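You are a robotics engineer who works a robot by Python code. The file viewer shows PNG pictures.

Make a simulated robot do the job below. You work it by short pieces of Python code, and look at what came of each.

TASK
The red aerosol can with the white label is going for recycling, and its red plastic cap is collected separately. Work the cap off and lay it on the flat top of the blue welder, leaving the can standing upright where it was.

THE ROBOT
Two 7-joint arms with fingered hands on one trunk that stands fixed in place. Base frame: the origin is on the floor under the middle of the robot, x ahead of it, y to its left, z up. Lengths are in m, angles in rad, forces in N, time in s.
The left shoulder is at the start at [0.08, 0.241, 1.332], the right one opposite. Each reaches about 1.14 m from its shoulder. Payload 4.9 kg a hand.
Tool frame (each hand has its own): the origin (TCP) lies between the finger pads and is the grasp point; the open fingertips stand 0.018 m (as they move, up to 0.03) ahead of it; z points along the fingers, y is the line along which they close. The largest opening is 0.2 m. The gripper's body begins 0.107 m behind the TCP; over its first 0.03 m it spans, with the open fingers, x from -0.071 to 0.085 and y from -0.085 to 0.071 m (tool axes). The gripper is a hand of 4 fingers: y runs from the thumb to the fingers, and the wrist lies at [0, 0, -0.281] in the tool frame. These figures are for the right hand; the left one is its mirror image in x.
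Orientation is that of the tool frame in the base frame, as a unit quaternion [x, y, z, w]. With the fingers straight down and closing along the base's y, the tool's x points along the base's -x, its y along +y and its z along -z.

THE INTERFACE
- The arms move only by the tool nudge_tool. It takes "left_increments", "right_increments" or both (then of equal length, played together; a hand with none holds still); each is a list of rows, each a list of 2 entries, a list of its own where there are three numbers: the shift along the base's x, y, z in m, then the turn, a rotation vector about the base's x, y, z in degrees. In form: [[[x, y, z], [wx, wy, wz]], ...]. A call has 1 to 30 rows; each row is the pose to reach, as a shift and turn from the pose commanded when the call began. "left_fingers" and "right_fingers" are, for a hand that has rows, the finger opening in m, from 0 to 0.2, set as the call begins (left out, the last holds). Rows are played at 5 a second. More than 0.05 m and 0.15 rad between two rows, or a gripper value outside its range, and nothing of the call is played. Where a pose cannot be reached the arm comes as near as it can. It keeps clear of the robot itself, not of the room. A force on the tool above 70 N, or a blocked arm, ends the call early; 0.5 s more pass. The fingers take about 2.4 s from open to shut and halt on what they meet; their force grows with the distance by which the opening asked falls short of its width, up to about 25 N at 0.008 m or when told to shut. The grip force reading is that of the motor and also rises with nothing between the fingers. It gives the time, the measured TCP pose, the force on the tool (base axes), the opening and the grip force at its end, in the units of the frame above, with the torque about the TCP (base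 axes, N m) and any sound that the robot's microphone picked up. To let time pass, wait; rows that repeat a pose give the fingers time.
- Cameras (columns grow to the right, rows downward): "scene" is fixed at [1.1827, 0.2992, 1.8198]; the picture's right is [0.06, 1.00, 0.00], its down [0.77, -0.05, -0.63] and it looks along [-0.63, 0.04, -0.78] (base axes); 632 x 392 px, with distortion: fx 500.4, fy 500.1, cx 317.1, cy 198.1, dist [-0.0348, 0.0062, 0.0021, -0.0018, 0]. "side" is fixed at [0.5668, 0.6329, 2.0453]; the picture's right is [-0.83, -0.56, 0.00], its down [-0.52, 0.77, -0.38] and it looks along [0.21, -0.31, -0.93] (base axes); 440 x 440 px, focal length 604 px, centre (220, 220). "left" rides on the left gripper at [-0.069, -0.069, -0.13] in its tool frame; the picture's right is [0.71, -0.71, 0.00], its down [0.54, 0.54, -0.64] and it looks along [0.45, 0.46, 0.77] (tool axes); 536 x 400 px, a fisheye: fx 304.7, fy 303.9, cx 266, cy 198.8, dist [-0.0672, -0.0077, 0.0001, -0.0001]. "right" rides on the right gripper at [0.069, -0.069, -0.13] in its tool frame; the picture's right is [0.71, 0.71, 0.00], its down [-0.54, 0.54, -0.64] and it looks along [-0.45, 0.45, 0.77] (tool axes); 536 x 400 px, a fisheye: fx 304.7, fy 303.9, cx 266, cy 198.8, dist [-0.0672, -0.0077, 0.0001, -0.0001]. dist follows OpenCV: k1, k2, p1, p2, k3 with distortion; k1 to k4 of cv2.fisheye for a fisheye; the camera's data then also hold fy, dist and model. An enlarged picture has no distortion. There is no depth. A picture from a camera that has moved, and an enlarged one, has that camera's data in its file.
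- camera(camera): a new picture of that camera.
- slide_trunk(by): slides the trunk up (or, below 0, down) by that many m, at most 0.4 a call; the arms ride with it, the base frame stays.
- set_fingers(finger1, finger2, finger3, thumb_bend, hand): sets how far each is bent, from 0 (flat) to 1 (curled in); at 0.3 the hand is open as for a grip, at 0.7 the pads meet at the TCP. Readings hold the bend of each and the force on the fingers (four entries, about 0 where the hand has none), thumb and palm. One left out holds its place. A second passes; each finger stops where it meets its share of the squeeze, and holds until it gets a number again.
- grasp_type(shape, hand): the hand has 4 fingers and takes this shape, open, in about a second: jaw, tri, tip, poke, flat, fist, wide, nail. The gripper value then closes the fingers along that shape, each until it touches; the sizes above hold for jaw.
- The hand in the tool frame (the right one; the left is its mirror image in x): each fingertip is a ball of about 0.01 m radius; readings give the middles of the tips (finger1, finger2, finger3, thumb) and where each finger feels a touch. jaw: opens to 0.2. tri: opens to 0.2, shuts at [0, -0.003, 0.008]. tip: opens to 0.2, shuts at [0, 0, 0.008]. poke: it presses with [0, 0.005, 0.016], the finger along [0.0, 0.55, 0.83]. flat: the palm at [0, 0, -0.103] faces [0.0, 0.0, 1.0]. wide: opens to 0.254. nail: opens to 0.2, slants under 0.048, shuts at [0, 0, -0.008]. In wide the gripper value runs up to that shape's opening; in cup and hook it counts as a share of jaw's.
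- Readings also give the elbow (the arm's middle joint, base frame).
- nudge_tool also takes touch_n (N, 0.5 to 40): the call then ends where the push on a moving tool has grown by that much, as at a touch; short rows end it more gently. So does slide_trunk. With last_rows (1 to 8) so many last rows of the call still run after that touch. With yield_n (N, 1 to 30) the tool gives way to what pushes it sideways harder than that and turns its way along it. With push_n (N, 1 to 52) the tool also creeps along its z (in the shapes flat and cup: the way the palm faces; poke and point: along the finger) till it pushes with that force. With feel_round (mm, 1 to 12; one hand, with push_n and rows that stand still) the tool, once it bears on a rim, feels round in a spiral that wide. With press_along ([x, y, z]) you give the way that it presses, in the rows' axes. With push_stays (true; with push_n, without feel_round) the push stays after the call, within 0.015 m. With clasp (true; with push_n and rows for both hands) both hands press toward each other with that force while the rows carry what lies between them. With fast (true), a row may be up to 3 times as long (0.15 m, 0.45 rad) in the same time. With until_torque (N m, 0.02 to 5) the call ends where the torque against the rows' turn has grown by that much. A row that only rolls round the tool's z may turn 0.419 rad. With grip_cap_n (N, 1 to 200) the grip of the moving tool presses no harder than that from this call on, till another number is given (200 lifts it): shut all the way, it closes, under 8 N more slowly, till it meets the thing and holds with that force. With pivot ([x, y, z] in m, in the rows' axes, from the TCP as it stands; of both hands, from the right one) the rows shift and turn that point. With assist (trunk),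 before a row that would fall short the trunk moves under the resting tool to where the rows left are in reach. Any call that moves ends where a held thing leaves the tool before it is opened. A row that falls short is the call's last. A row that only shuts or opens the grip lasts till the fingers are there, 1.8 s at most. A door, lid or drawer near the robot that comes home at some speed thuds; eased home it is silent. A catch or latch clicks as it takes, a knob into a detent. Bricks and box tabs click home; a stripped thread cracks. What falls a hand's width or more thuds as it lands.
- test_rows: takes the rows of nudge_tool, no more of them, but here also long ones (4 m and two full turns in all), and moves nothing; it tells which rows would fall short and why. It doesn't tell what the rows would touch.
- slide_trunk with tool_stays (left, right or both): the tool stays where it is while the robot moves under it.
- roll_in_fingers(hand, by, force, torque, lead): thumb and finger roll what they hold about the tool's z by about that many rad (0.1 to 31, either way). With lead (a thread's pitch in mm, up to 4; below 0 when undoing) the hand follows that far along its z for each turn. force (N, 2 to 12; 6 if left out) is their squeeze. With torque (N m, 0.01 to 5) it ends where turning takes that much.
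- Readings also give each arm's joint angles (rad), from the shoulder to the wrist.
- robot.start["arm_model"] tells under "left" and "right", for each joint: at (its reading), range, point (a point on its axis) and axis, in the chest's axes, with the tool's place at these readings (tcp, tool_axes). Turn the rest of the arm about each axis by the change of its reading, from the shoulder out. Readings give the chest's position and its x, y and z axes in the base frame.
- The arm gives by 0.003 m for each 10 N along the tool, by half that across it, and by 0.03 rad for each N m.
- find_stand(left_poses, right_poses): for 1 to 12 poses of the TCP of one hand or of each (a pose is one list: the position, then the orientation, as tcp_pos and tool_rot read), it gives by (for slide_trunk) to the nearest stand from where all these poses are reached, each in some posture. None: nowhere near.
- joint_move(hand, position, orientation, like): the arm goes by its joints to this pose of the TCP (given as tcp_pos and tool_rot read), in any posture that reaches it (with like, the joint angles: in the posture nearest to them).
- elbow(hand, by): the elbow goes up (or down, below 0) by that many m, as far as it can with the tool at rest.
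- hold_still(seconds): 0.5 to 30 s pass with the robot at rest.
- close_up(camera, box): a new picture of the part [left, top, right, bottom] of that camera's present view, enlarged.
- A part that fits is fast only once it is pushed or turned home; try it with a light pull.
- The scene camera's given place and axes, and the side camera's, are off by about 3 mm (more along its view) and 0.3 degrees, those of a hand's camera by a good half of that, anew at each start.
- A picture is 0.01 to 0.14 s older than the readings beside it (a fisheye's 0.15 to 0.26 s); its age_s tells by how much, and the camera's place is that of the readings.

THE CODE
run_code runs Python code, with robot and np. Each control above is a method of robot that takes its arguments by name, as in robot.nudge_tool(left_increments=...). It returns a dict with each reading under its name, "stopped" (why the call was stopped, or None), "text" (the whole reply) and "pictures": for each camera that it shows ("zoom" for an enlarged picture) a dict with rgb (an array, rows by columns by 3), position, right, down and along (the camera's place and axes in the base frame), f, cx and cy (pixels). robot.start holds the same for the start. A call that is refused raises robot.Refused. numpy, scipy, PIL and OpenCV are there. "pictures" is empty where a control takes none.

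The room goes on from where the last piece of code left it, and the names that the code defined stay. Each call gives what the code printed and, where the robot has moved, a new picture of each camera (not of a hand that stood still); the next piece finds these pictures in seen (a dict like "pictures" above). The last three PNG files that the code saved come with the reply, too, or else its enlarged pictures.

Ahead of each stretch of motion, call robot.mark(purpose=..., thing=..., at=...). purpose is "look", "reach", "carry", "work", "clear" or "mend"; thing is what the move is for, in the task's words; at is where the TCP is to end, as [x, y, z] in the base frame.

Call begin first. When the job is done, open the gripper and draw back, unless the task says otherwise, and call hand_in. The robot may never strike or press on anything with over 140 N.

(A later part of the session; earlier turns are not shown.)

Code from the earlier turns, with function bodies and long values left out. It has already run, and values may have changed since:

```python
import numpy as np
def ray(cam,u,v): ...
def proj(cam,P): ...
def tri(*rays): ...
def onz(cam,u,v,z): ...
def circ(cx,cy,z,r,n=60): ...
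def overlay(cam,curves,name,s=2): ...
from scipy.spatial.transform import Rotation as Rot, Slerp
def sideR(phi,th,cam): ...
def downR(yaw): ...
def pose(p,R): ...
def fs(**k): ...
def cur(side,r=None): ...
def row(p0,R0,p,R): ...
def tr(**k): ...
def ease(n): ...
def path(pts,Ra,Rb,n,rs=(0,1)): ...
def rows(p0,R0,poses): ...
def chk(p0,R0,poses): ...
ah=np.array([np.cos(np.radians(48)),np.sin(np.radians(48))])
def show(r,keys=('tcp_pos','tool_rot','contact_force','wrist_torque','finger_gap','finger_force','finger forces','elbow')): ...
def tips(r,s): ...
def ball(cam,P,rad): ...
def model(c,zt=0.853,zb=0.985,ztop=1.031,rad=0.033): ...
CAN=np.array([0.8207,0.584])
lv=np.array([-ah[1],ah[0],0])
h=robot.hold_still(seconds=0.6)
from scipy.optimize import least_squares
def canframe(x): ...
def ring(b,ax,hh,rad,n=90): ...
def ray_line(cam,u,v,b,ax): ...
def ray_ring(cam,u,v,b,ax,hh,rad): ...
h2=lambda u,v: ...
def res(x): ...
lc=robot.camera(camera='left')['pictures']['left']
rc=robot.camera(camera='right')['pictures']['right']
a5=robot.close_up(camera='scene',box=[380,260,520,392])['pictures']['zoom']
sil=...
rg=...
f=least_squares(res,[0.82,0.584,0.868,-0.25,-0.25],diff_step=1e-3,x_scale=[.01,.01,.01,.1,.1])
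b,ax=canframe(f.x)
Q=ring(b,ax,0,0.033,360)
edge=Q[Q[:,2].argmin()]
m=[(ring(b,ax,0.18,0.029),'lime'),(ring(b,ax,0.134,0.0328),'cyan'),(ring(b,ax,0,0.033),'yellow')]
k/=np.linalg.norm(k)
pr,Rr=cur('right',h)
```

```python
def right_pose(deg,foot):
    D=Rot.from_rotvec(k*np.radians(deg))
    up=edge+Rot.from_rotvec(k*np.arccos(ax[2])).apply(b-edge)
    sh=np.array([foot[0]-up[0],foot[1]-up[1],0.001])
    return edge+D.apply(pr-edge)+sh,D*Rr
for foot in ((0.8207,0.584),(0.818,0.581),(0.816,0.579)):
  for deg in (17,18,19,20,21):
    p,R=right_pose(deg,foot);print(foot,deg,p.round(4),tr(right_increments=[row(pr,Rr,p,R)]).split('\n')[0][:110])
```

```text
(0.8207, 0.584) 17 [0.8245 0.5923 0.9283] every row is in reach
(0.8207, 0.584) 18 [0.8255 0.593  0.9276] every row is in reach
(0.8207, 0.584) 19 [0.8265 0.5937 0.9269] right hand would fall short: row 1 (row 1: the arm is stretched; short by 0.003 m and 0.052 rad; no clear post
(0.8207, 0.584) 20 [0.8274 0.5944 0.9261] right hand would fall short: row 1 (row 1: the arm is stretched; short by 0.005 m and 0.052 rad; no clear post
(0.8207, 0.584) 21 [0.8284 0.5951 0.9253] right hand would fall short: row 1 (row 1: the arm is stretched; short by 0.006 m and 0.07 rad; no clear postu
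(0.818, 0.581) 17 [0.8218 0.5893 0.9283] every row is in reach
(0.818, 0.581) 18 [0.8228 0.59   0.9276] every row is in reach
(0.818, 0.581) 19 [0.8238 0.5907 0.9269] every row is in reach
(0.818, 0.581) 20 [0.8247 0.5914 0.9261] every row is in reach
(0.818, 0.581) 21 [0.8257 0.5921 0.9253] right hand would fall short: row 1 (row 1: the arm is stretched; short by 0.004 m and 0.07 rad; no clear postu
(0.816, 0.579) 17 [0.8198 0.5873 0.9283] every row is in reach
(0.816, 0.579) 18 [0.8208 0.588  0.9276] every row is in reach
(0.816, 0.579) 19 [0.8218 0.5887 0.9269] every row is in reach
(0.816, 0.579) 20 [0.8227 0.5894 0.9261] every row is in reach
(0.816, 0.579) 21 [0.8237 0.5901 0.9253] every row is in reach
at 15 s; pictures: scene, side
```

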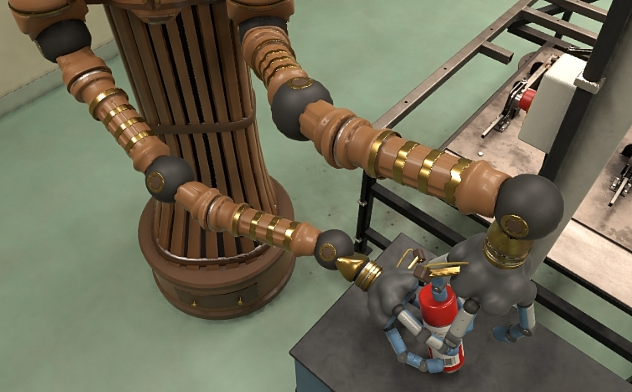

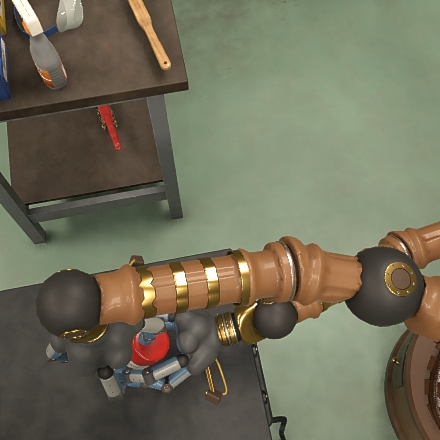

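```python
pl,Rl=cur('left',h)
n=10;s=ease(n)
pe,Re=right_pose(19,(0.818,0.581))
PR=[]
for si in s:
    D=Rot.from_rotvec(k*np.radians(19*si));pfull=edge+Rot.from_rotvec(k*np.radians(19)).apply(pr-edge)
    p=edge+D.apply(pr-edge)+(pe-pfull)*si+np.array([0,0,0.0015*np.sin(np.pi*si)**0.5 if si<1 else 0])
    PR.append((p,D*Rr))
PL=[(pl+np.array([0,0,0.011*min(1,(i+1)/3)]),Rl) for i in range(n)]
t=tr(left_increments=rows(pl,Rl,PL),right_increments=rows(pr,Rr,PR));print(t)
assert t.startswith('every')
robot.mark(purpose='mend',thing='red aerosol can',at=[float(x) for x in pe])
r=robot.nudge_tool(left_increments=rows(pl,Rl,PL),right_increments=rows(pr,Rr,PR))
KEYS=('tcp_pos','tool_rot','contact_force','mean force','wrist_torque','finger_gap','finger_force','finger forces','fingertips','touch')
show(r,KEYS)
```

```text
every row is in reach
left fingertips at the last pose, as now bent (base frame): [[0.861, 0.548, 1.06], [0.857, 0.624, 1.06], [0.781, 0.62, 1.06], [0.785, 0.544, 1.06]]
right fingertips at the last pose, as now bent (base frame): [[0.817, 0.616, 0.943], [0.855, 0.581, 0.942], [0.851, 0.557, 0.895], [0.791, 0.607, 0.893]]
t 17.9 stopped None
  left {'tcp_pos': [0.821, 0.5836, 1.0676], 'tool_rot': [0.356, 0.934, -0.002, 0.001], 'contact_force': [0.3, -0.1, 0.4], 'mean force': None, 'wrist_torque': [-0.01, 0.0, 0.02], 'finger_gap': 0.0892, 'finger_force': 0.1, 'finger forces': [0.0, 0.0, 0.1, 0.0, 0.0, 0.0], 'fingertips': [[-0.0539, -0.0005, 0.0073], [-0.0001, 0.0537, 0.0083], [0.053, -0.0006, 0.0077], [0.0006, -0.0543, 0.0083]], 'touch': None}
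  right {'tcp_pos': [0.8266, 0.5927, 0.926], 'tool_rot': [0.602, 0.599, 0.526, -0.039], 'contact_force': [1.4, 0.7, 4.4], 'mean force': None, 'wrist_torque': [-0.13, 0.17, -0.02], 'finger_gap': 0.0823, 'finger_force': 25.4, 'finger forces': [3.8, 0.5, 28.5, 0.0, 27.9, 0.0], 'fingertips': [[0.0337, 0.001, 0.0043], [-0.0029, 0.0351, 0.0026], [-0.0472, 0.0109, 0.0051], [-0.0004, -0.0488, 0.0056]], 'touch': [[0.029, 0.001, -0.0021], [-0.0007, 0.0279, -0.0013], [-0.0447, 0.0063, 0.0044], [-0.0041, -0.0439, 0.0041]]}
at 18 s; pictures: scene, right, left, side
```

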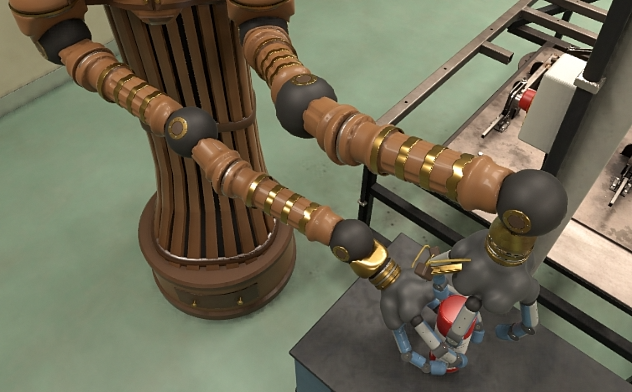

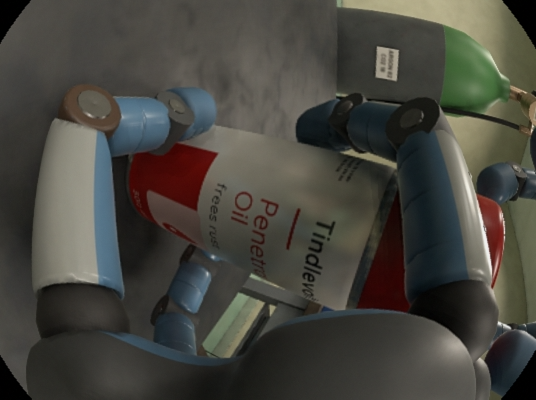

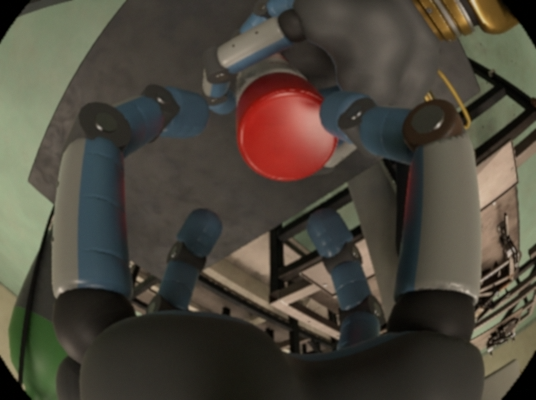

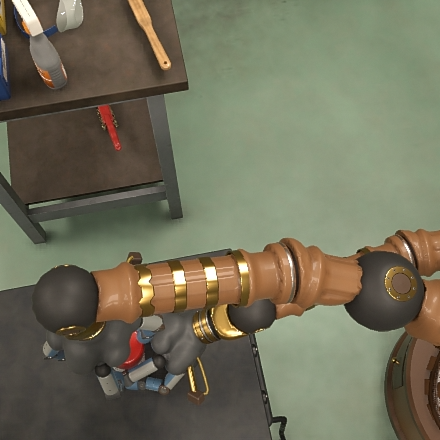

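```python
robot.mark(purpose='mend',thing='red aerosol can',at=r['right_tcp_pos'])
r=robot.nudge_tool(right_increments=[[[0,0,0],[0,0,0]]]*3,right_fingers=0.122)
show(r,KEYS)
h=robot.hold_still(seconds=0.5)
lc=robot.camera(camera='left')['pictures']['left'];rc=robot.camera(camera='right')['pictures']['right']
def upm(c): return [(circ(*c,1.037,0.029),'lime'),(circ(*c,0.991,0.0328),'cyan'),(circ(*c,0.857,0.033),'yellow')]
overlay(lc,upm(CAN),'ov_l.png');overlay(rc,upm(CAN),'ov_r.png')
```

```text
t 20.7 stopped None
  left {'tcp_pos': [0.8209, 0.5838, 1.0673], 'tool_rot': [0.356, 0.934, -0.002, 0.001], 'contact_force': [-0.5, 0.0, 0.5], 'mean force': [0.08, -0.08, 0.09], 'wrist_torque': [0.01, -0.03, -0.02], 'finger_gap': 0.0892, 'finger_force': 0.0, 'finger forces': [0.0, 0.0, 0.0, 0.0, 0.0, 0.0], 'fingertips': [[-0.0539, -0.0005, 0.0073], [-0.0001, 0.0537, 0.0083], [0.053, -0.0006, 0.0077], [0.0006, -0.0543, 0.0083]], 'touch': None}
  right {'tcp_pos': [0.8261, 0.5912, 0.9266], 'tool_rot': [0.604, 0.6, 0.524, -0.04], 'contact_force': [-0.2, 0.8, -0.4], 'mean force': [0.01, 0.05, 0.59], 'wrist_torque': [0.02, 0.01, 0.0], 'finger_gap': 0.1221, 'finger_force': 0.0, 'finger forces': [0.0, 0.1, 0.0, 0.1, 0.0, 0.1], 'fingertips': [[0.0703, -0.0001, 0.0081], [0.0001, 0.0709, 0.0078], [-0.0708, 0.0003, 0.0075], [-0.0002, -0.0712, 0.0075]], 'touch': None}
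at 21 s; pictures: scene, right, side, ov_l.png, ov_r.png
```

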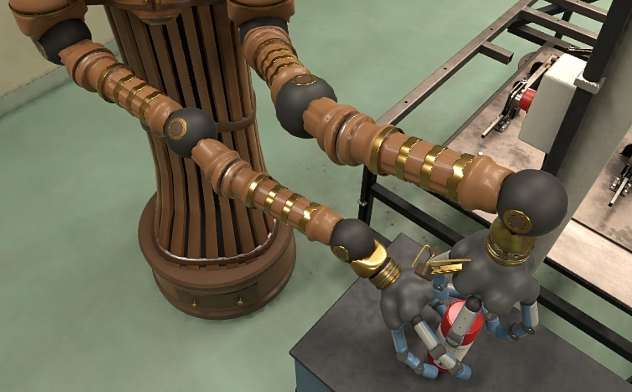

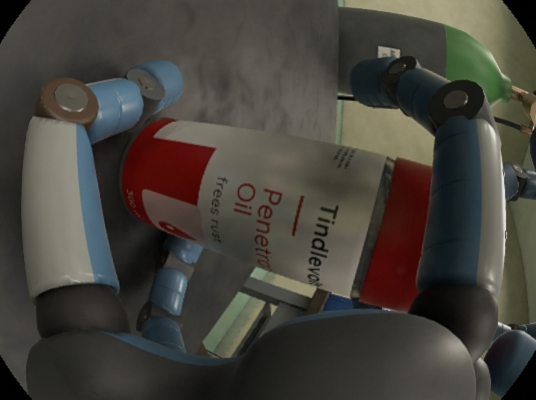

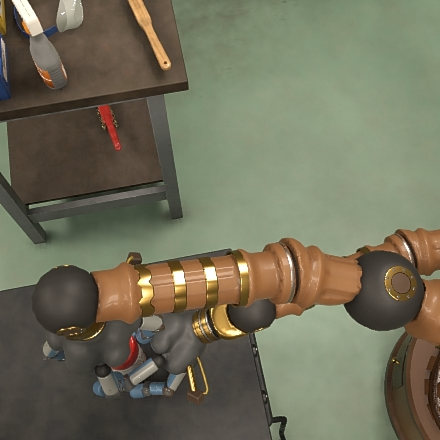

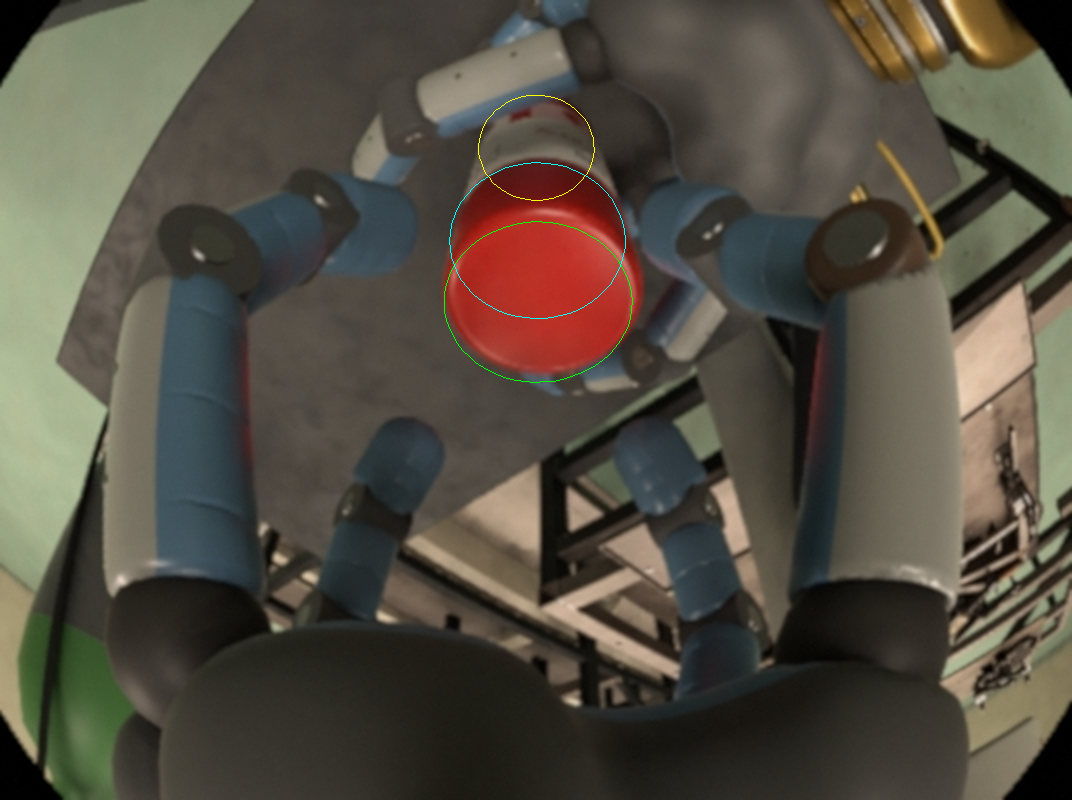

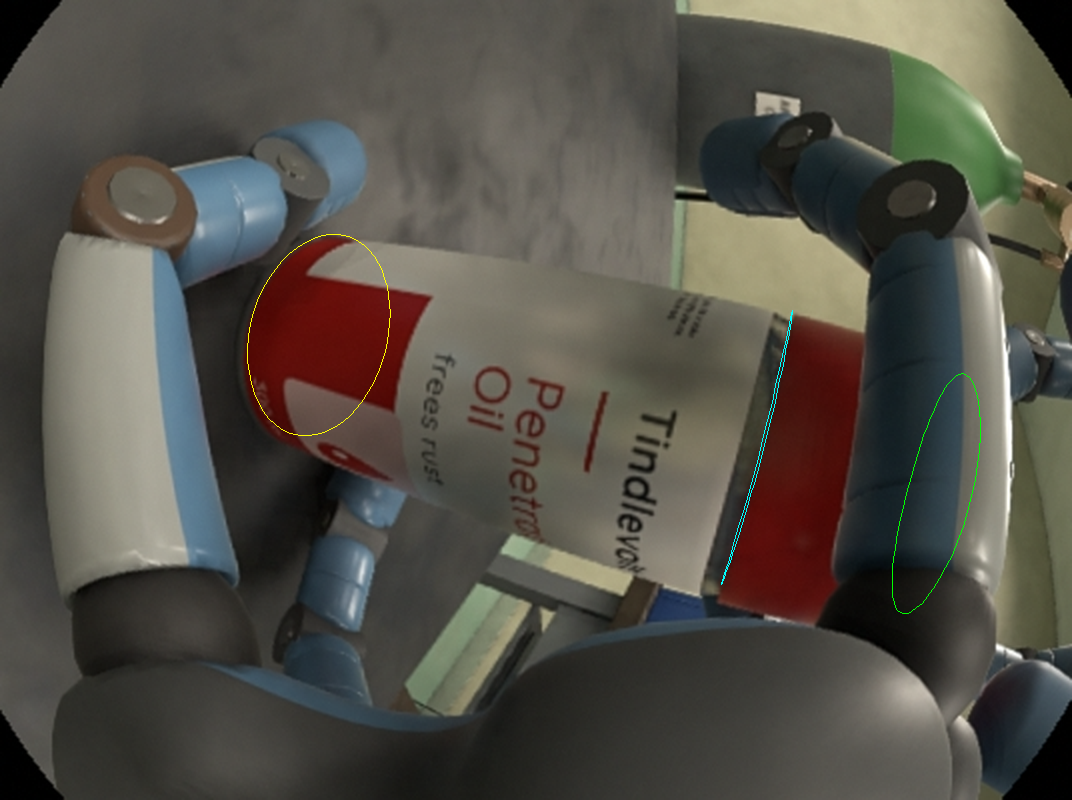

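```python
sil=[(rc,360,240),(rc,520,263),(rc,680,291),(rc,760,309),(rc,330,463),(rc,450,516),(rc,560,553),(rc,680,590)]
rg=[(lc,540,374,0.177,0.031),(lc,447,290,0.177,0.031),(lc,642,290,0.177,0.031),(lc,540,159,0.134,0.0328)]
f=least_squares(lambda x:res([x[0],x[1],0.857,0,0]),[0.819,0.582],diff_step=1e-3);print(f.x,np.round(f.fun,4))
C2=f.x.copy()
pr,Rr=cur('right',h);pl,Rl=cur('left',h)
RR2=sideR(48,5,'left');gR2=np.array([*(C2-0.007*ah),0.936]);gL=np.array([*C2,1.026])
n=10
PR=path([pr,gR2],Rr,RR2,8);PR+= [PR[-1]]*2
PL=[(pl+(gL-pl)*max(0,(si-0.25)/0.75)**1.0,Rl) for si in ease(n)]
def tipset(rr): return np.array([[rr,0,.008],[0,rr,.008],[-rr,0,.008],[0,-rr,.008]])
def joints(rr): return np.vstack([tipset(rr),tipset(rr+0.015)+[0,0,-0.027],tipset(0.092-(0.072-rr)*0.5)+[0,0,-0.069],tipset(0.058)+[0,0,-0.118]])
for (p,R),(q,Q) in zip(PR,PL):
    J=p+R.apply(joints(0.067));Lt=q+Q.apply(joints(0.054))
    print(np.round(np.linalg.norm(J[:8,:2]-C2,axis=1).min()-0.043,4),'low',J[:,2].min().round(3),'LR',np.linalg.norm(J[:,None]-Lt[None],axis=2).min().round(3))
print(tr(left_increments=rows(pl,Rl,PL),right_increments=rows(pr,Rr,PR)))
```

```text
[0.81819591 0.58110615] [0.0009 0.0003 0.0004 0.0003 0.0003 0.0014 0.0008 0.0004 0.0003 0.0001
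 0.0014 0.0012]
0.0003 low 0.878 LR 0.049
0.0009 low 0.879 LR 0.053
0.0016 low 0.879 LR 0.058
0.0022 low 0.879 LR 0.057
0.0029 low 0.879 LR 0.051
0.0035 low 0.879 LR 0.046
0.0042 low 0.879 LR 0.042
0.0045 low 0.878 LR 0.038
0.0045 low 0.878 LR 0.033
0.0045 low 0.878 LR 0.031
every row is in reach
left fingertips at the last pose, as now bent (base frame): [[0.859, 0.545, 1.019], [0.854, 0.622, 1.019], [0.778, 0.618, 1.019], [0.782, 0.541, 1.019]]
right fingertips at the last pose, as now bent (base frame): [[0.782, 0.616, 0.983], [0.856, 0.549, 0.984], [0.852, 0.543, 0.884], [0.777, 0.61, 0.883]]
at 21 s; pictures: scene, side
```

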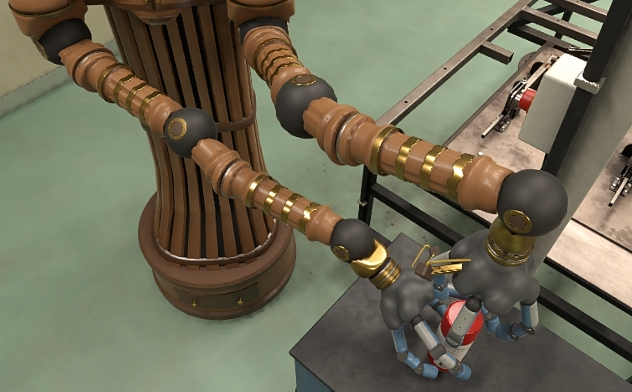

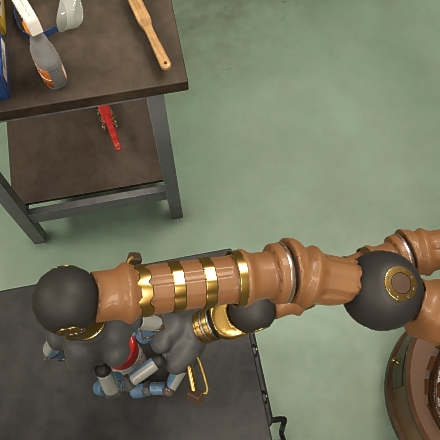

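```python
gL=np.array([0.8186,0.5815,1.027])
PL=[(pl+(gL-pl)*max(0,(si-0.25)/0.75),Rl) for si in ease(n)]
robot.mark(purpose='reach',thing='red plastic cap',at=[float(x) for x in gL])
r=robot.nudge_tool(left_increments=rows(pl,Rl,PL),right_increments=rows(pr,Rr,PR))
show(r,KEYS)
lc=robot.camera(camera='left')['pictures']['left'];rc=robot.camera(camera='right')['pictures']['right']
overlay(lc,upm(C2),'ov_l.png');overlay(rc,upm(C2),'ov_r.png')
T=tips(r,'right');print([(round(float((t[:2]-C2)@ah),4),round(float((t[:2]-C2)@lv[:2]),4),round(float(t[2]),4)) for t in T])
T=tips(r,'left');print([(round(float((t[:2]-C2)@ah),4),round(float((t[:2]-C2)@lv[:2]),4),round(float(t[2]),4)) for t in T])
```

```text
t 24.2 stopped None
  left {'tcp_pos': [0.8168, 0.5812, 1.0274], 'tool_rot': [0.356, 0.934, -0.002, 0.001], 'contact_force': [0.3, -0.2, -0.8], 'mean force': None, 'wrist_torque': [-0.01, 0.01, 0.0], 'finger_gap': 0.0892, 'finger_force': 0.1, 'finger forces': [0.0, 0.0, 0.0, 0.0, 0.1, 0.0], 'fingertips': [[-0.0539, -0.0005, 0.0073], [-0.0001, 0.0537, 0.0083], [0.053, -0.0006, 0.0077], [0.0006, -0.0543, 0.0083]], 'touch': None}
  right {'tcp_pos': [0.8107, 0.5731, 0.9345], 'tool_rot': [0.504, 0.533, 0.679, -0.018], 'contact_force': [-0.5, 0.2, -0.3], 'mean force': None, 'wrist_torque': [0.01, 0.02, -0.02], 'finger_gap': 0.1217, 'finger_force': 0.0, 'finger forces': [0.1, 0.0, 0.0, 0.0, 0.1, 0.0], 'fingertips': [[0.0703, -0.0001, 0.0081], [0.0001, 0.0709, 0.0078], [-0.0708, 0.0003, 0.0075], [-0.0002, -0.0712, 0.0075]], 'touch': None}
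[(0.0008, 0.0501, 0.9833), (0.0008, -0.0498, 0.984), (-0.0072, -0.0501, 0.8843), (-0.0075, 0.0504, 0.8835)]
[(-0.0011, -0.0528, 1.0203), (0.0528, 0.0012, 1.0189), (-0.0017, 0.0541, 1.0195), (-0.0552, 0.0014, 1.0193)]
at 24 s; pictures: scene, right, left, side, ov_l.png, ov_r.png
```

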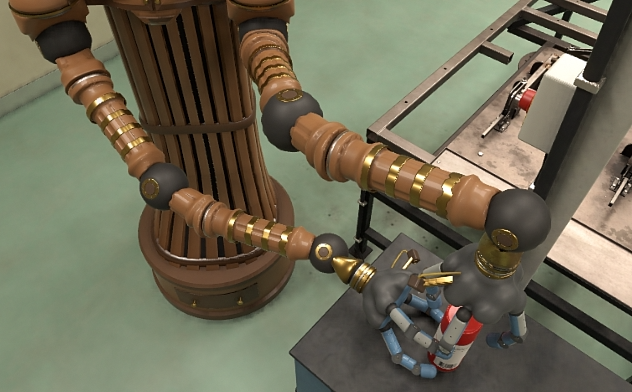

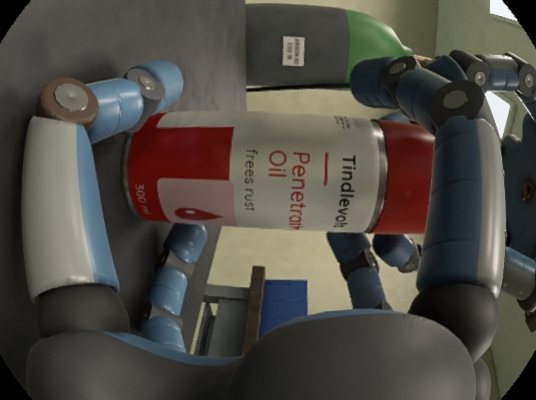

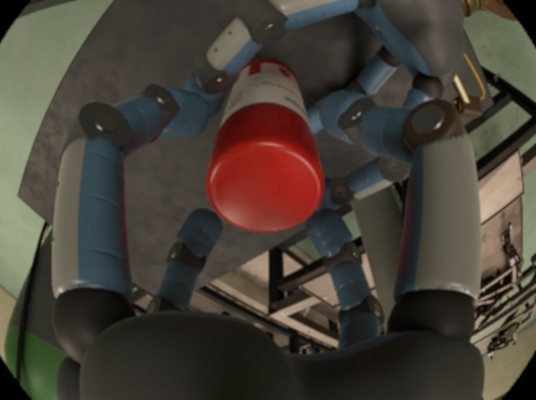

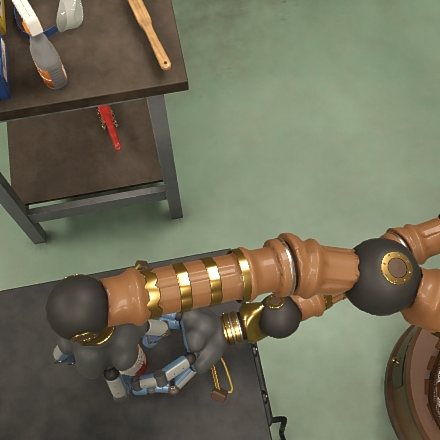

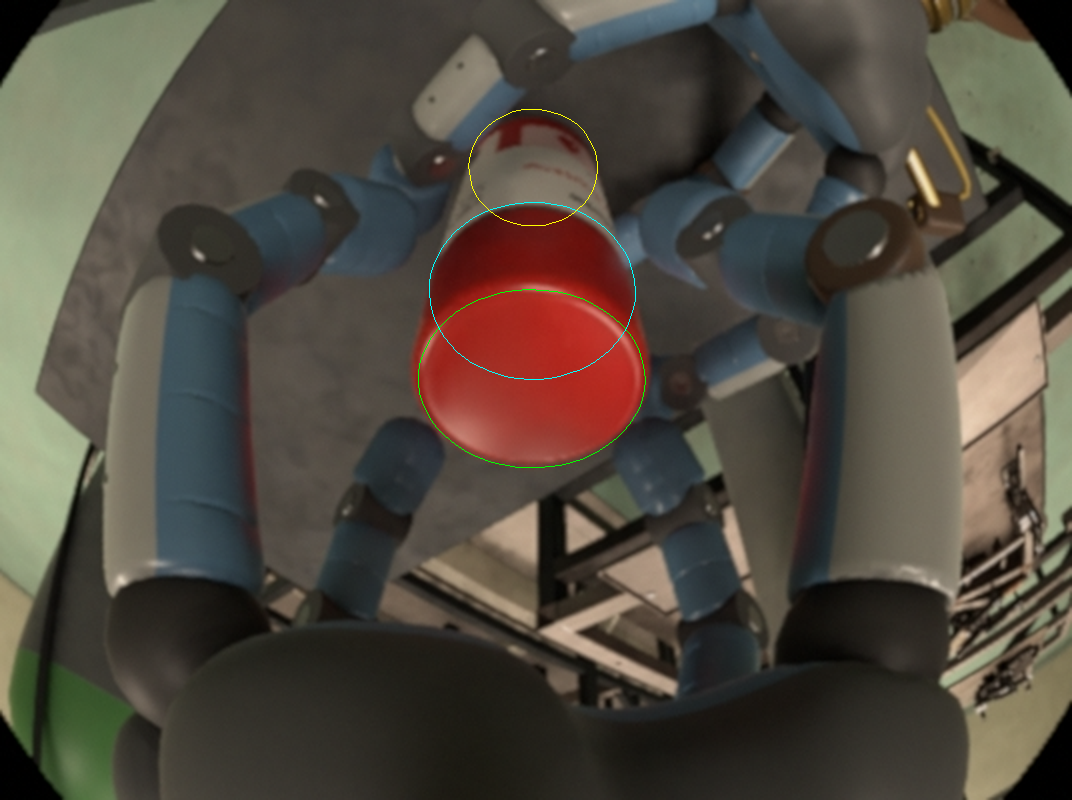

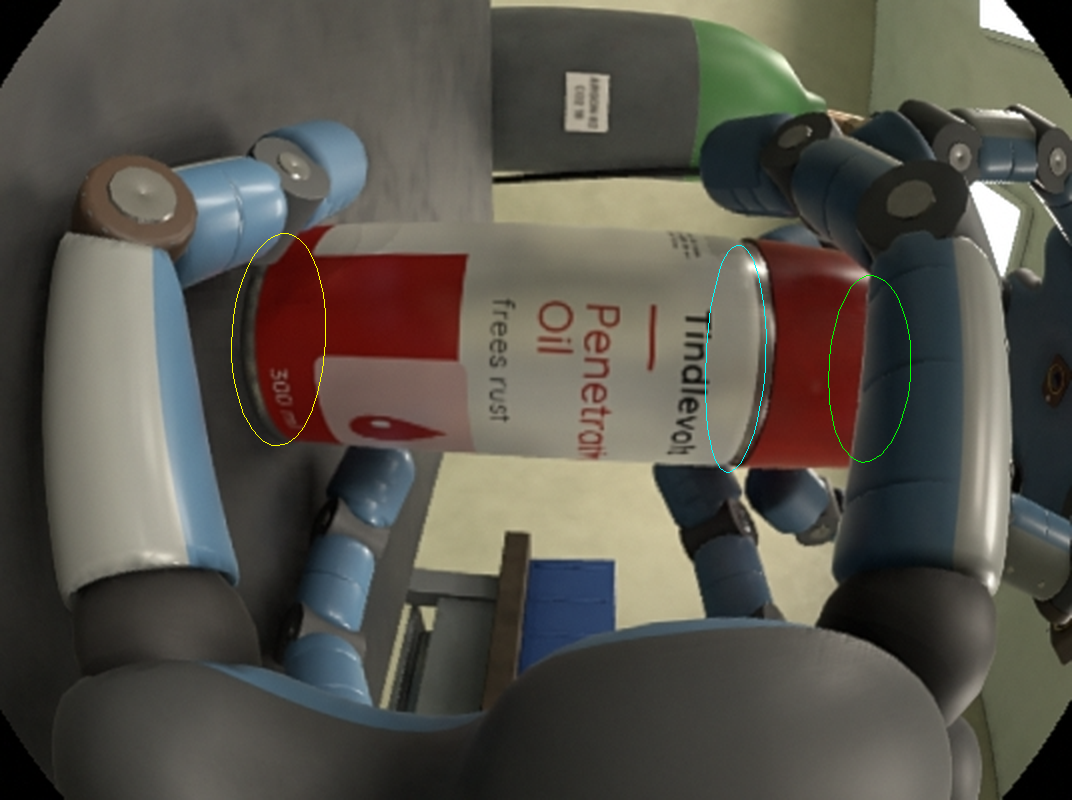

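```python
Z0=[[0,0,0],[0,0,0]]
dR=[[float(0.0055*ah[0]),float(0.0055*ah[1]),0.001],[0,0,0]]
dL=[[0.001,0.0003,-0.002],[0,0,0]]
robot.mark(purpose='reach',thing='red plastic cap',at=[0.818,0.5815,1.0255])
r=robot.nudge_tool(left_increments=[dL]*4,right_increments=[dR]*4,left_fingers=0.045)
show(r,KEYS)
T=tips(r,'right');print([(round(float((t[:2]-C2)@ah),4),round(float((t[:2]-C2)@lv[:2]),4),round(float(t[2]),4)) for t in T])
T=tips(r,'left');print([(round(float((t[:2]-C2)@ah),4),round(float((t[:2]-C2)@lv[:2]),4),round(float(t[2]),4)) for t in T])
```

```text
t 26.2 stopped None
  left {'tcp_pos': [0.82, 0.5809, 1.0264], 'tool_rot': [0.356, 0.934, -0.002, 0.001], 'contact_force': [-0.5, -0.8, -0.8], 'mean force': [-0.04, -0.04, 0.1], 'wrist_torque': [0.01, 0.01, 0.01], 'finger_gap': 0.0642, 'finger_force': 25.2, 'finger forces': [21.6, 21.5, 21.2, 0.1, 21.3, 0.0], 'fingertips': [[-0.0393, 0.0005, 0.0069], [0.0003, 0.0393, 0.0075], [0.0389, -0.0001, 0.0069], [-0.0004, -0.039, 0.0066]], 'touch': [[-0.033, -0.0013, 0.0071], [-0.0009, 0.0313, 0.0074], [0.033, 0.0008, 0.0066], [0.0013, -0.034, 0.0072]]}
  right {'tcp_pos': [0.8136, 0.5772, 0.9353], 'tool_rot': [0.504, 0.533, 0.679, -0.018], 'contact_force': [1.2, 0.4, 0.6], 'mean force': [0.01, -0.03, 0.0], 'wrist_torque': [0.07, 0.0, -0.03], 'finger_gap': 0.1217, 'finger_force': 0.1, 'finger forces': [0.0, 0.1, 0.0, 0.0, 0.0, 0.0], 'fingertips': [[0.0703, -0.0001, 0.0081], [0.0001, 0.0709, 0.0078], [-0.0708, 0.0003, 0.0075], [-0.0002, -0.0712, 0.0075]], 'touch': None}
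[(0.0058, 0.0507, 0.9841), (0.0058, -0.0492, 0.9848), (-0.0022, -0.0495, 0.8851), (-0.0025, 0.0509, 0.8843)]
[(0.0017, -0.0408, 1.0196), (0.0403, -0.001, 1.0188), (0.0007, 0.0374, 1.0194), (-0.038, -0.0021, 1.0199)]
at 26 s; pictures: scene, right, left, side
```

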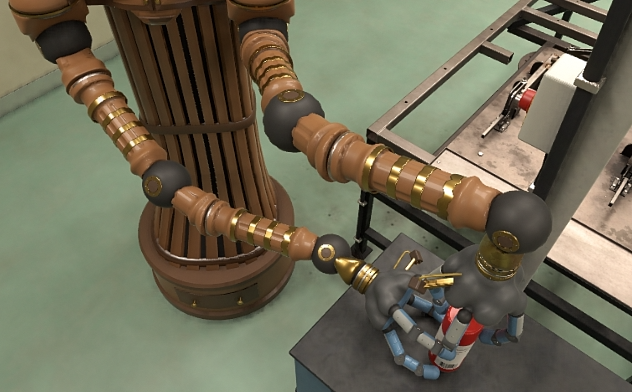

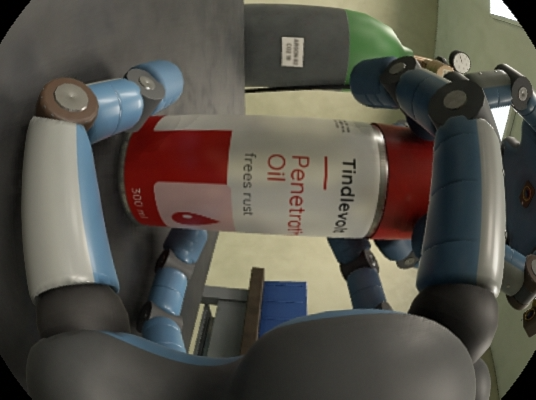

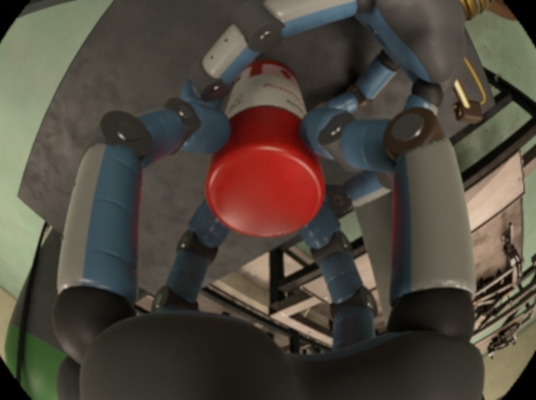

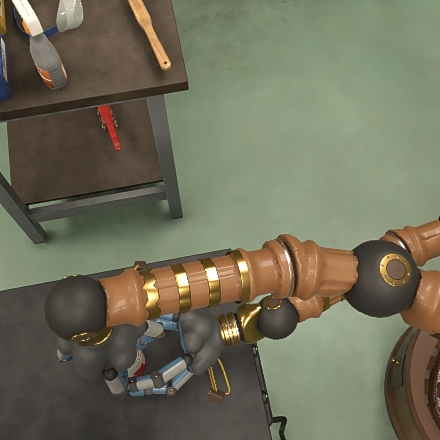

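```python
robot.mark(purpose='reach',thing='red aerosol can',at=r['right_tcp_pos'])
r=robot.nudge_tool(right_increments=[Z0]*4,right_fingers=0.08)
show(r,KEYS)
def rel(r,s): return [(round(float((t[:2]-C2)@ah),4),round(float((t[:2]-C2)@lv[:2]),4),round(float(t[2]),4)) for t in tips(r,s)]
print(rel(r,'right'));print(rel(r,'left'))
```

```text
t 28.1 stopped None
  left {'tcp_pos': [0.8195, 0.5807, 1.0267], 'tool_rot': [0.357, 0.934, -0.003, 0.002], 'contact_force': [-2.4, -0.7, -0.9], 'mean force': [-1.32, -0.73, -0.08], 'wrist_torque': [-0.06, 0.01, -0.11], 'finger_gap': 0.0643, 'finger_force': 25.1, 'finger forces': [21.8, 20.2, 22.2, 0.0, 22.9, 0.1], 'fingertips': [[-0.0391, -0.0012, 0.0069], [0.0003, 0.0393, 0.0075], [0.0396, -0.0003, 0.0073], [-0.0004, -0.039, 0.0066]], 'touch': [[-0.0331, -0.0022, 0.0072], [-0.0013, 0.0317, 0.0067], [0.0331, 0.0003, 0.0073], [0.0013, -0.0337, 0.0075]]}
  right {'tcp_pos': [0.8144, 0.5789, 0.9331], 'tool_rot': [0.505, 0.535, 0.677, -0.021], 'contact_force': [2.8, 1.9, -0.5], 'mean force': [1.32, 0.5, -0.16], 'wrist_torque': [-0.08, 0.15, 0.06], 'finger_gap': 0.0911, 'finger_force': 25.0, 'finger forces': [18.1, 19.0, 21.4, 0.1, 22.0, 0.0], 'fingertips': [[0.0493, -0.0031, 0.0059], [-0.0052, 0.0508, 0.0054], [-0.052, 0.0044, 0.0063], [-0.0002, -0.0544, 0.0075]], 'touch': [[0.0446, -0.0009, 0.0056], [-0.0013, 0.0471, 0.0064], [-0.0478, 0.0007, 0.0063], [-0.0035, -0.0492, 0.007]]}
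[(0.0041, 0.0384, 0.9653), (0.0042, -0.0383, 0.9647), (-0.0004, -0.0384, 0.899), (-0.0002, 0.0398, 0.8941)]
[(-0.0005, -0.0404, 1.02), (0.0398, -0.0009, 1.019), (0.0001, 0.0383, 1.0192), (-0.0385, -0.0018, 1.0203)]
at 28 s; pictures: scene, right, side
```

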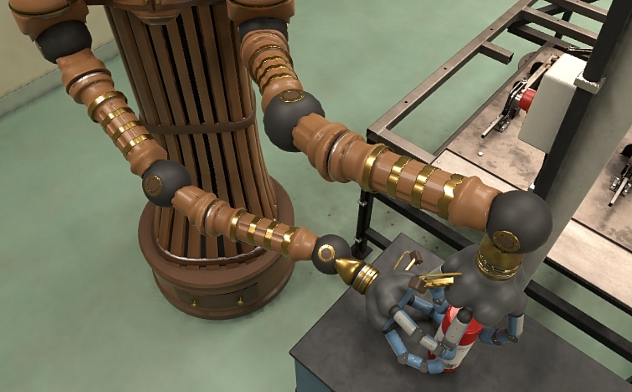

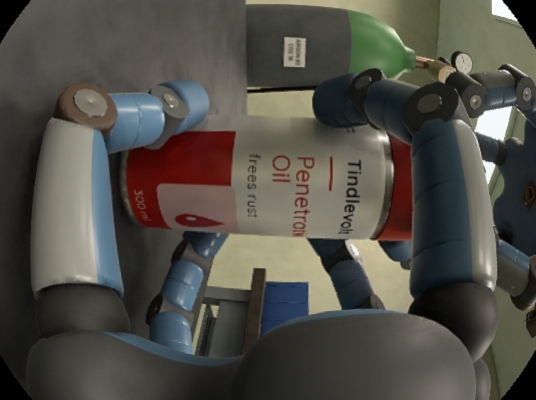

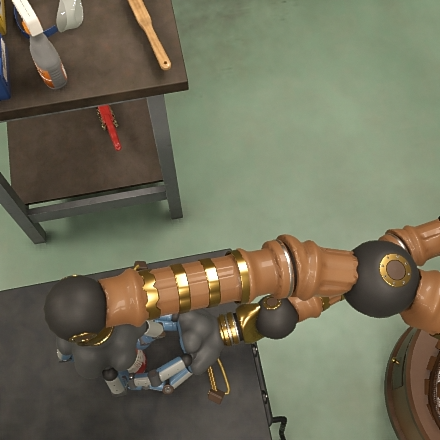

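```python
robot.mark(purpose='work',thing='red plastic cap',at=[0.8195,0.5807,1.088])
zs=[0.003,0.006,0.009,0.012,0.015,0.018,0.021,0.025,0.03,0.035,0.04,0.045,0.05,0.055,0.06]
r=robot.nudge_tool(left_increments=[[[0,0,z],[0,0,0]] for z in zs],touch_n=30)
print(r['text'])
print(rel(r,'right'));print(rel(r,'left'))
```

```text
time: 32.4
left_tcp_pos: [0.82, 0.5824, 1.0853]
left_tool_rot: [0.357, 0.934, -0.002, 0.002]
left_contact_force: [-0.1, 0.5, -0.3]
left_wrist_torque: [0.01, 0.05, 0.02]
left_finger_gap: 0.0643
left_finger_force: 25.0
left_shape: jaw
left_bend: [0.59, 0.59, 0.58, 0.57]
left_finger forces: [22.3, 20.5, 22.1, 0.1, 23.4, 0.1]
left_fingertips: [[-0.0391, -0.0012, 0.0069], [-0.0001, 0.0383, 0.0072], [0.0401, -0.0009, 0.0065], [-0.0004, -0.039, 0.0066]]
left_touch: [[-0.0337, -0.0016, 0.0073], [-0.002, 0.0319, 0.0071], [0.0324, 0.0003, 0.0063], [0.0005, -0.0336, 0.0069]]
left_joint angles: [0.106, 1.854, 1.499, 0.653, -1.684, -1.833, 0.059]
left_elbow: [0.5019, 0.329, 1.2568]
right_tcp_pos: [0.8148, 0.5777, 0.935]
right_tool_rot: [0.504, 0.534, 0.679, -0.019]
right_contact_force: [-0.1, -0.4, -3.3]
right_wrist_torque: [0.03, 0.04, -0.01]
right_finger_gap: 0.0921
right_finger_force: 25.0
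right_shape: jaw
right_bend: [0.54, 0.54, 0.53, 0.51]
right_finger forces: [26.2, 26.7, 27.3, 0.1, 27.5, 0.0]
right_fingertips: [[0.0497, -0.0038, 0.0064], [-0.0052, 0.0508, 0.0054], [-0.0523, 0.0034, 0.0069], [-0.0002, -0.0544, 0.0075]]
right_touch: [[0.0449, 0.0015, 0.005], [0.0, 0.0474, 0.005], [-0.0474, -0.0005, 0.0064], [-0.0034, -0.0494, 0.0073]]
right_joint angles: [-0.583, 1.105, -0.803, 0.742, -0.311, -0.297, 1.792]
right_elbow: [0.407, 0.0088, 0.9562]
left joints allow a turn about the tool's z of: [2.967, -2.793]
trunk travel left (down, up): [-0.149, 0.691]
chest position: [0.0065, 0.0037, 1.1319]
chest axes: [[1.0, 0.0, -0.0059], [0.0, 1.0, -0.0033], [0.0059, 0.0033, 1.0]]
heard: pop
[(0.0039, 0.0381, 0.9668), (0.0033, -0.0393, 0.9668), (-0.0004, -0.0392, 0.9), (-0.0005, 0.0386, 0.8959)]
[(0.0011, -0.0396, 1.0786), (0.0405, -0.0005, 1.078), (0.0011, 0.0396, 1.0786), (-0.0368, -0.001, 1.0788)]
at 32 s; pictures: scene, left, side
```

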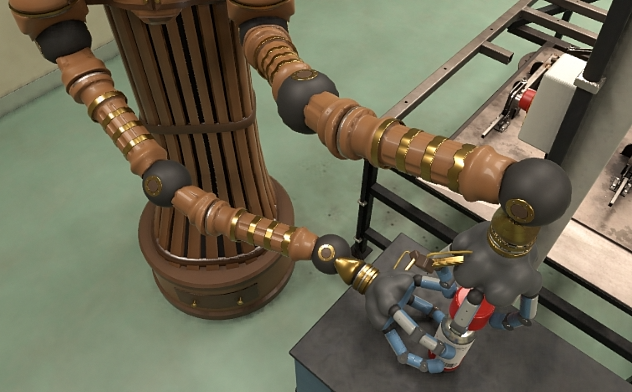

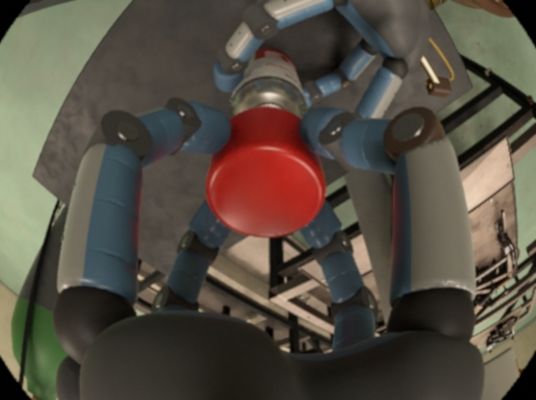

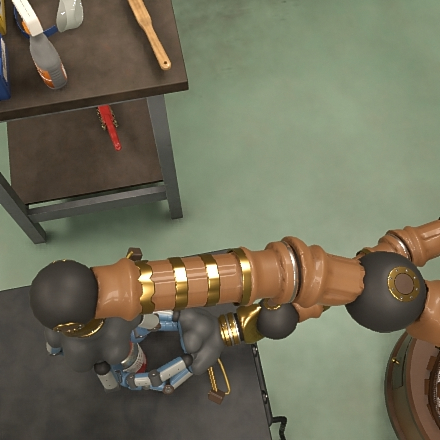

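```python
lc=robot.camera(camera='left')['pictures']['left'];rc=robot.camera(camera='right')['pictures']['right']
a6=robot.close_up(camera='scene',box=[400,270,520,390])['pictures']['zoom']
mm=[(circ(*C2,0.986,0.033),'cyan'),(circ(*C2,0.857,0.033),'yellow'),(circ(*C2,1.035,0.007),'lime')]
overlay(rc,mm,'ov_r.png');overlay(a6,[],'ov_a.png');overlay(lc,mm,'ov_l.png')
```

```text
at 32 s; pictures: ov_r.png, ov_a.png, ov_l.png
```

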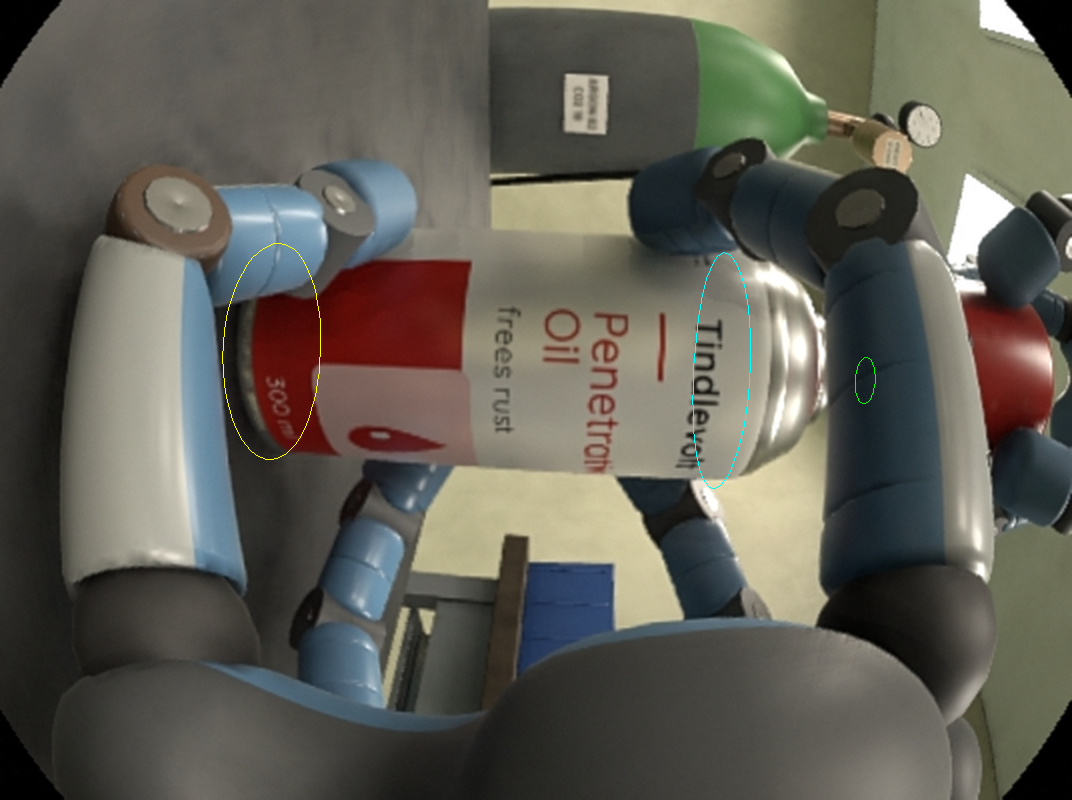

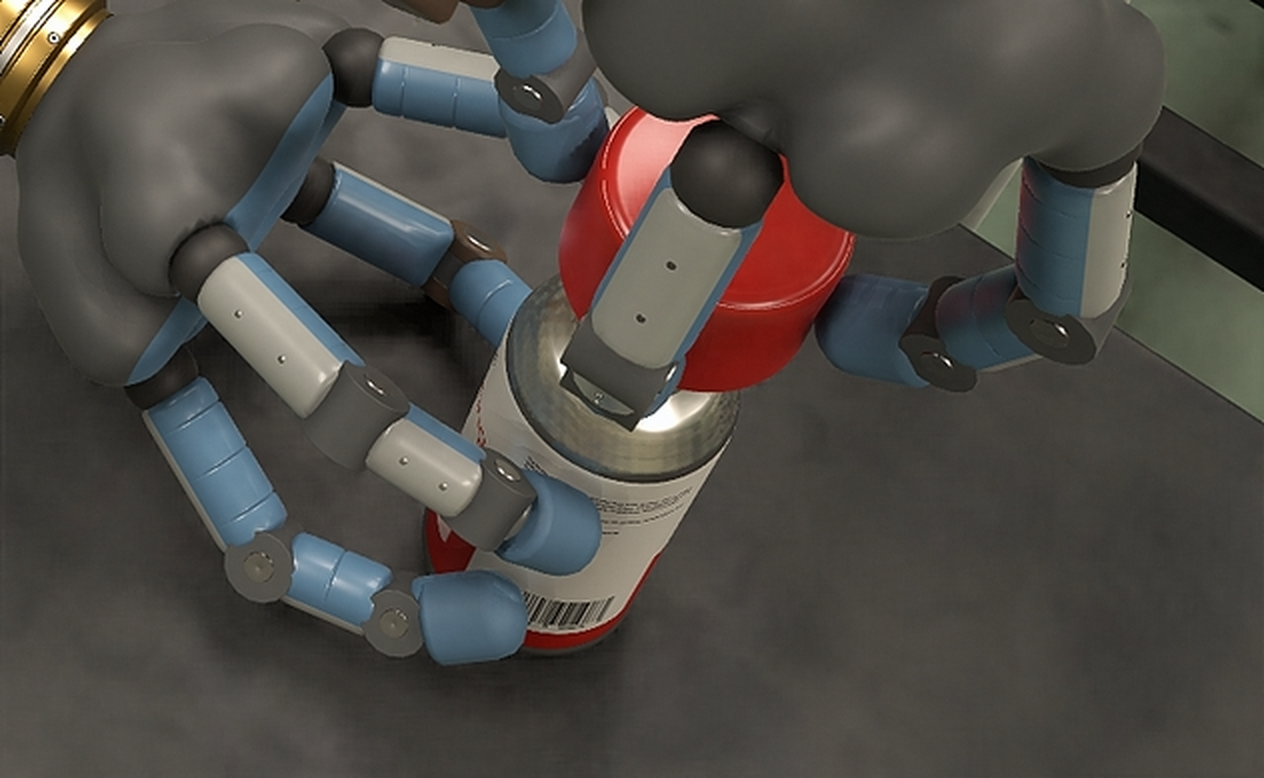

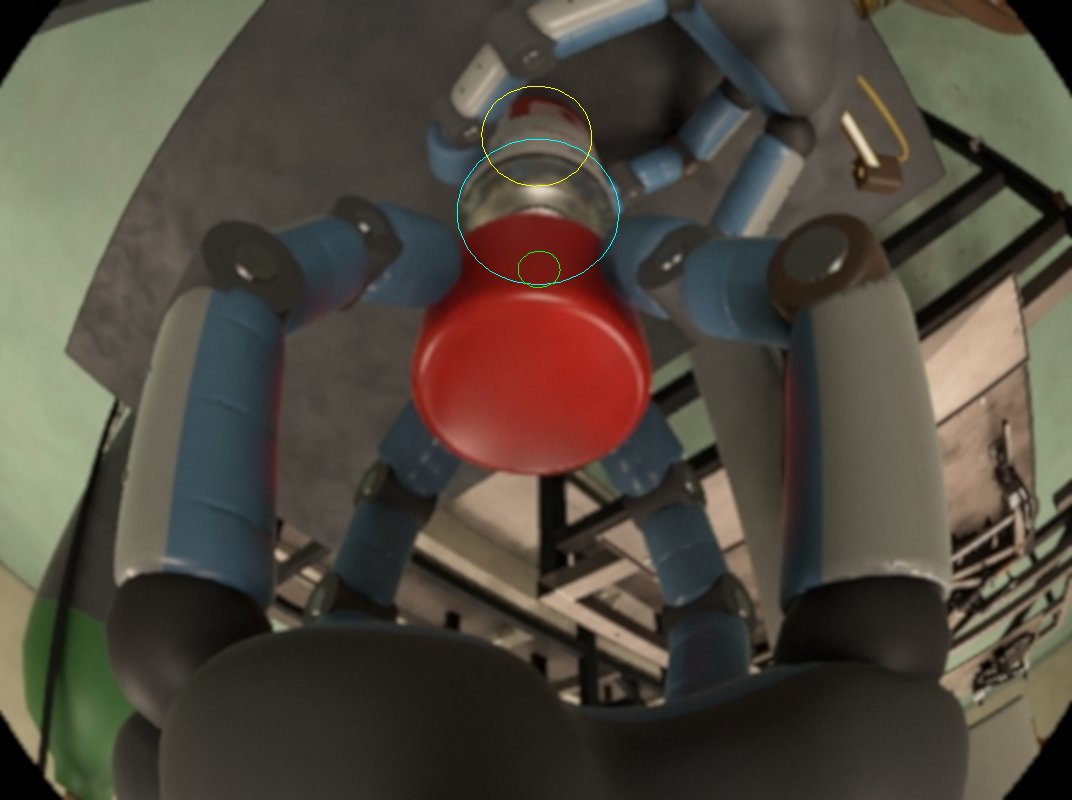

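```python
robot.mark(purpose='carry',thing='red aerosol can',at=[0.8148,0.5777,0.933])
r=robot.nudge_tool(right_increments=[[[0,0,-z],[0,0,0]] for z in (0.0007,0.0014,0.002,0.0026,0.0032,0.0038)],touch_n=3)
show(r,KEYS)
```

```text
t 34.1 stopped None
  left {'tcp_pos': [0.82, 0.5823, 1.0854], 'tool_rot': [0.357, 0.934, -0.002, 0.001], 'contact_force': [0.3, -0.4, 0.5], 'mean force': None, 'wrist_torque': [-0.02, -0.02, -0.04], 'finger_gap': 0.0644, 'finger_force': 25.2, 'finger forces': [22.6, 19.4, 22.5, 0.0, 23.8, 0.1], 'fingertips': [[-0.0391, -0.0012, 0.0069], [-0.0001, 0.0383, 0.0072], [0.0387, -0.0014, 0.0072], [-0.0004, -0.039, 0.0066]], 'touch': [[-0.0325, -0.002, 0.0061], [-0.0007, 0.0323, 0.0072], [0.0328, 0.0004, 0.007], [0.0009, -0.0343, 0.007]]}
  right {'tcp_pos': [0.8163, 0.5775, 0.931], 'tool_rot': [0.504, 0.534, 0.679, -0.019], 'contact_force': [0.0, -0.2, -3.4], 'mean force': None, 'wrist_torque': [-0.02, 0.06, -0.03], 'finger_gap': 0.0921, 'finger_force': 24.6, 'finger forces': [26.3, 26.5, 27.3, 0.0, 27.5, 0.0], 'fingertips': [[0.0497, -0.0038, 0.0064], [-0.0052, 0.0508, 0.0054], [-0.0523, 0.0034, 0.0069], [-0.0002, -0.0544, 0.0075]], 'touch': [[0.0448, 0.0012, 0.0043], [0.0002, 0.0471, 0.0063], [-0.048, 0.0, 0.0056], [-0.0041, -0.0501, 0.0067]]}
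at 34 s; pictures: scene, side
```

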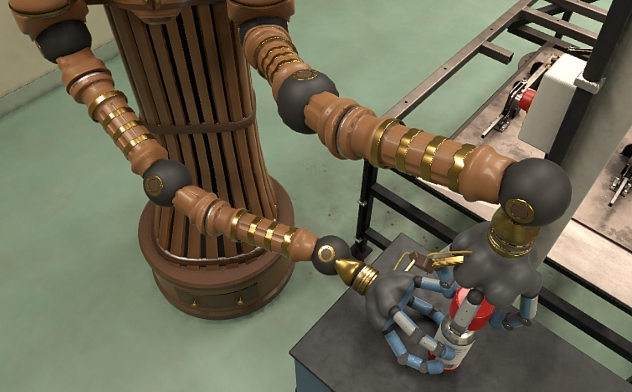

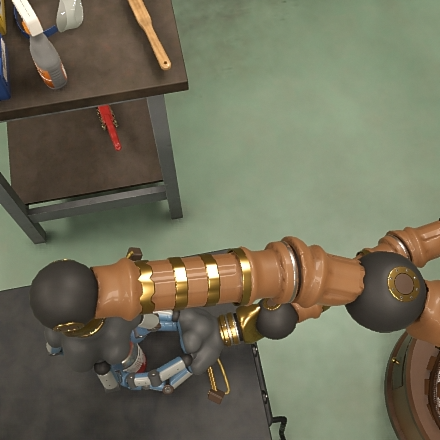

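```python
r7=robot.close_up(camera='right',box=[90,100,210,250])['pictures']['zoom']
a7=robot.close_up(camera='scene',box=[400,320,480,390])['pictures']['zoom']
rc=robot.camera(camera='right')['pictures']['right']
overlay(r7,[(circ(*C2,0.857,0.033),'yellow')],'ov_r.png');overlay(a7,[],'ov_a.png');overlay(rc,mm,'ov_rc.png')
```

```text
at 34 s; pictures: ov_r.png, ov_a.png, ov_rc.png
```

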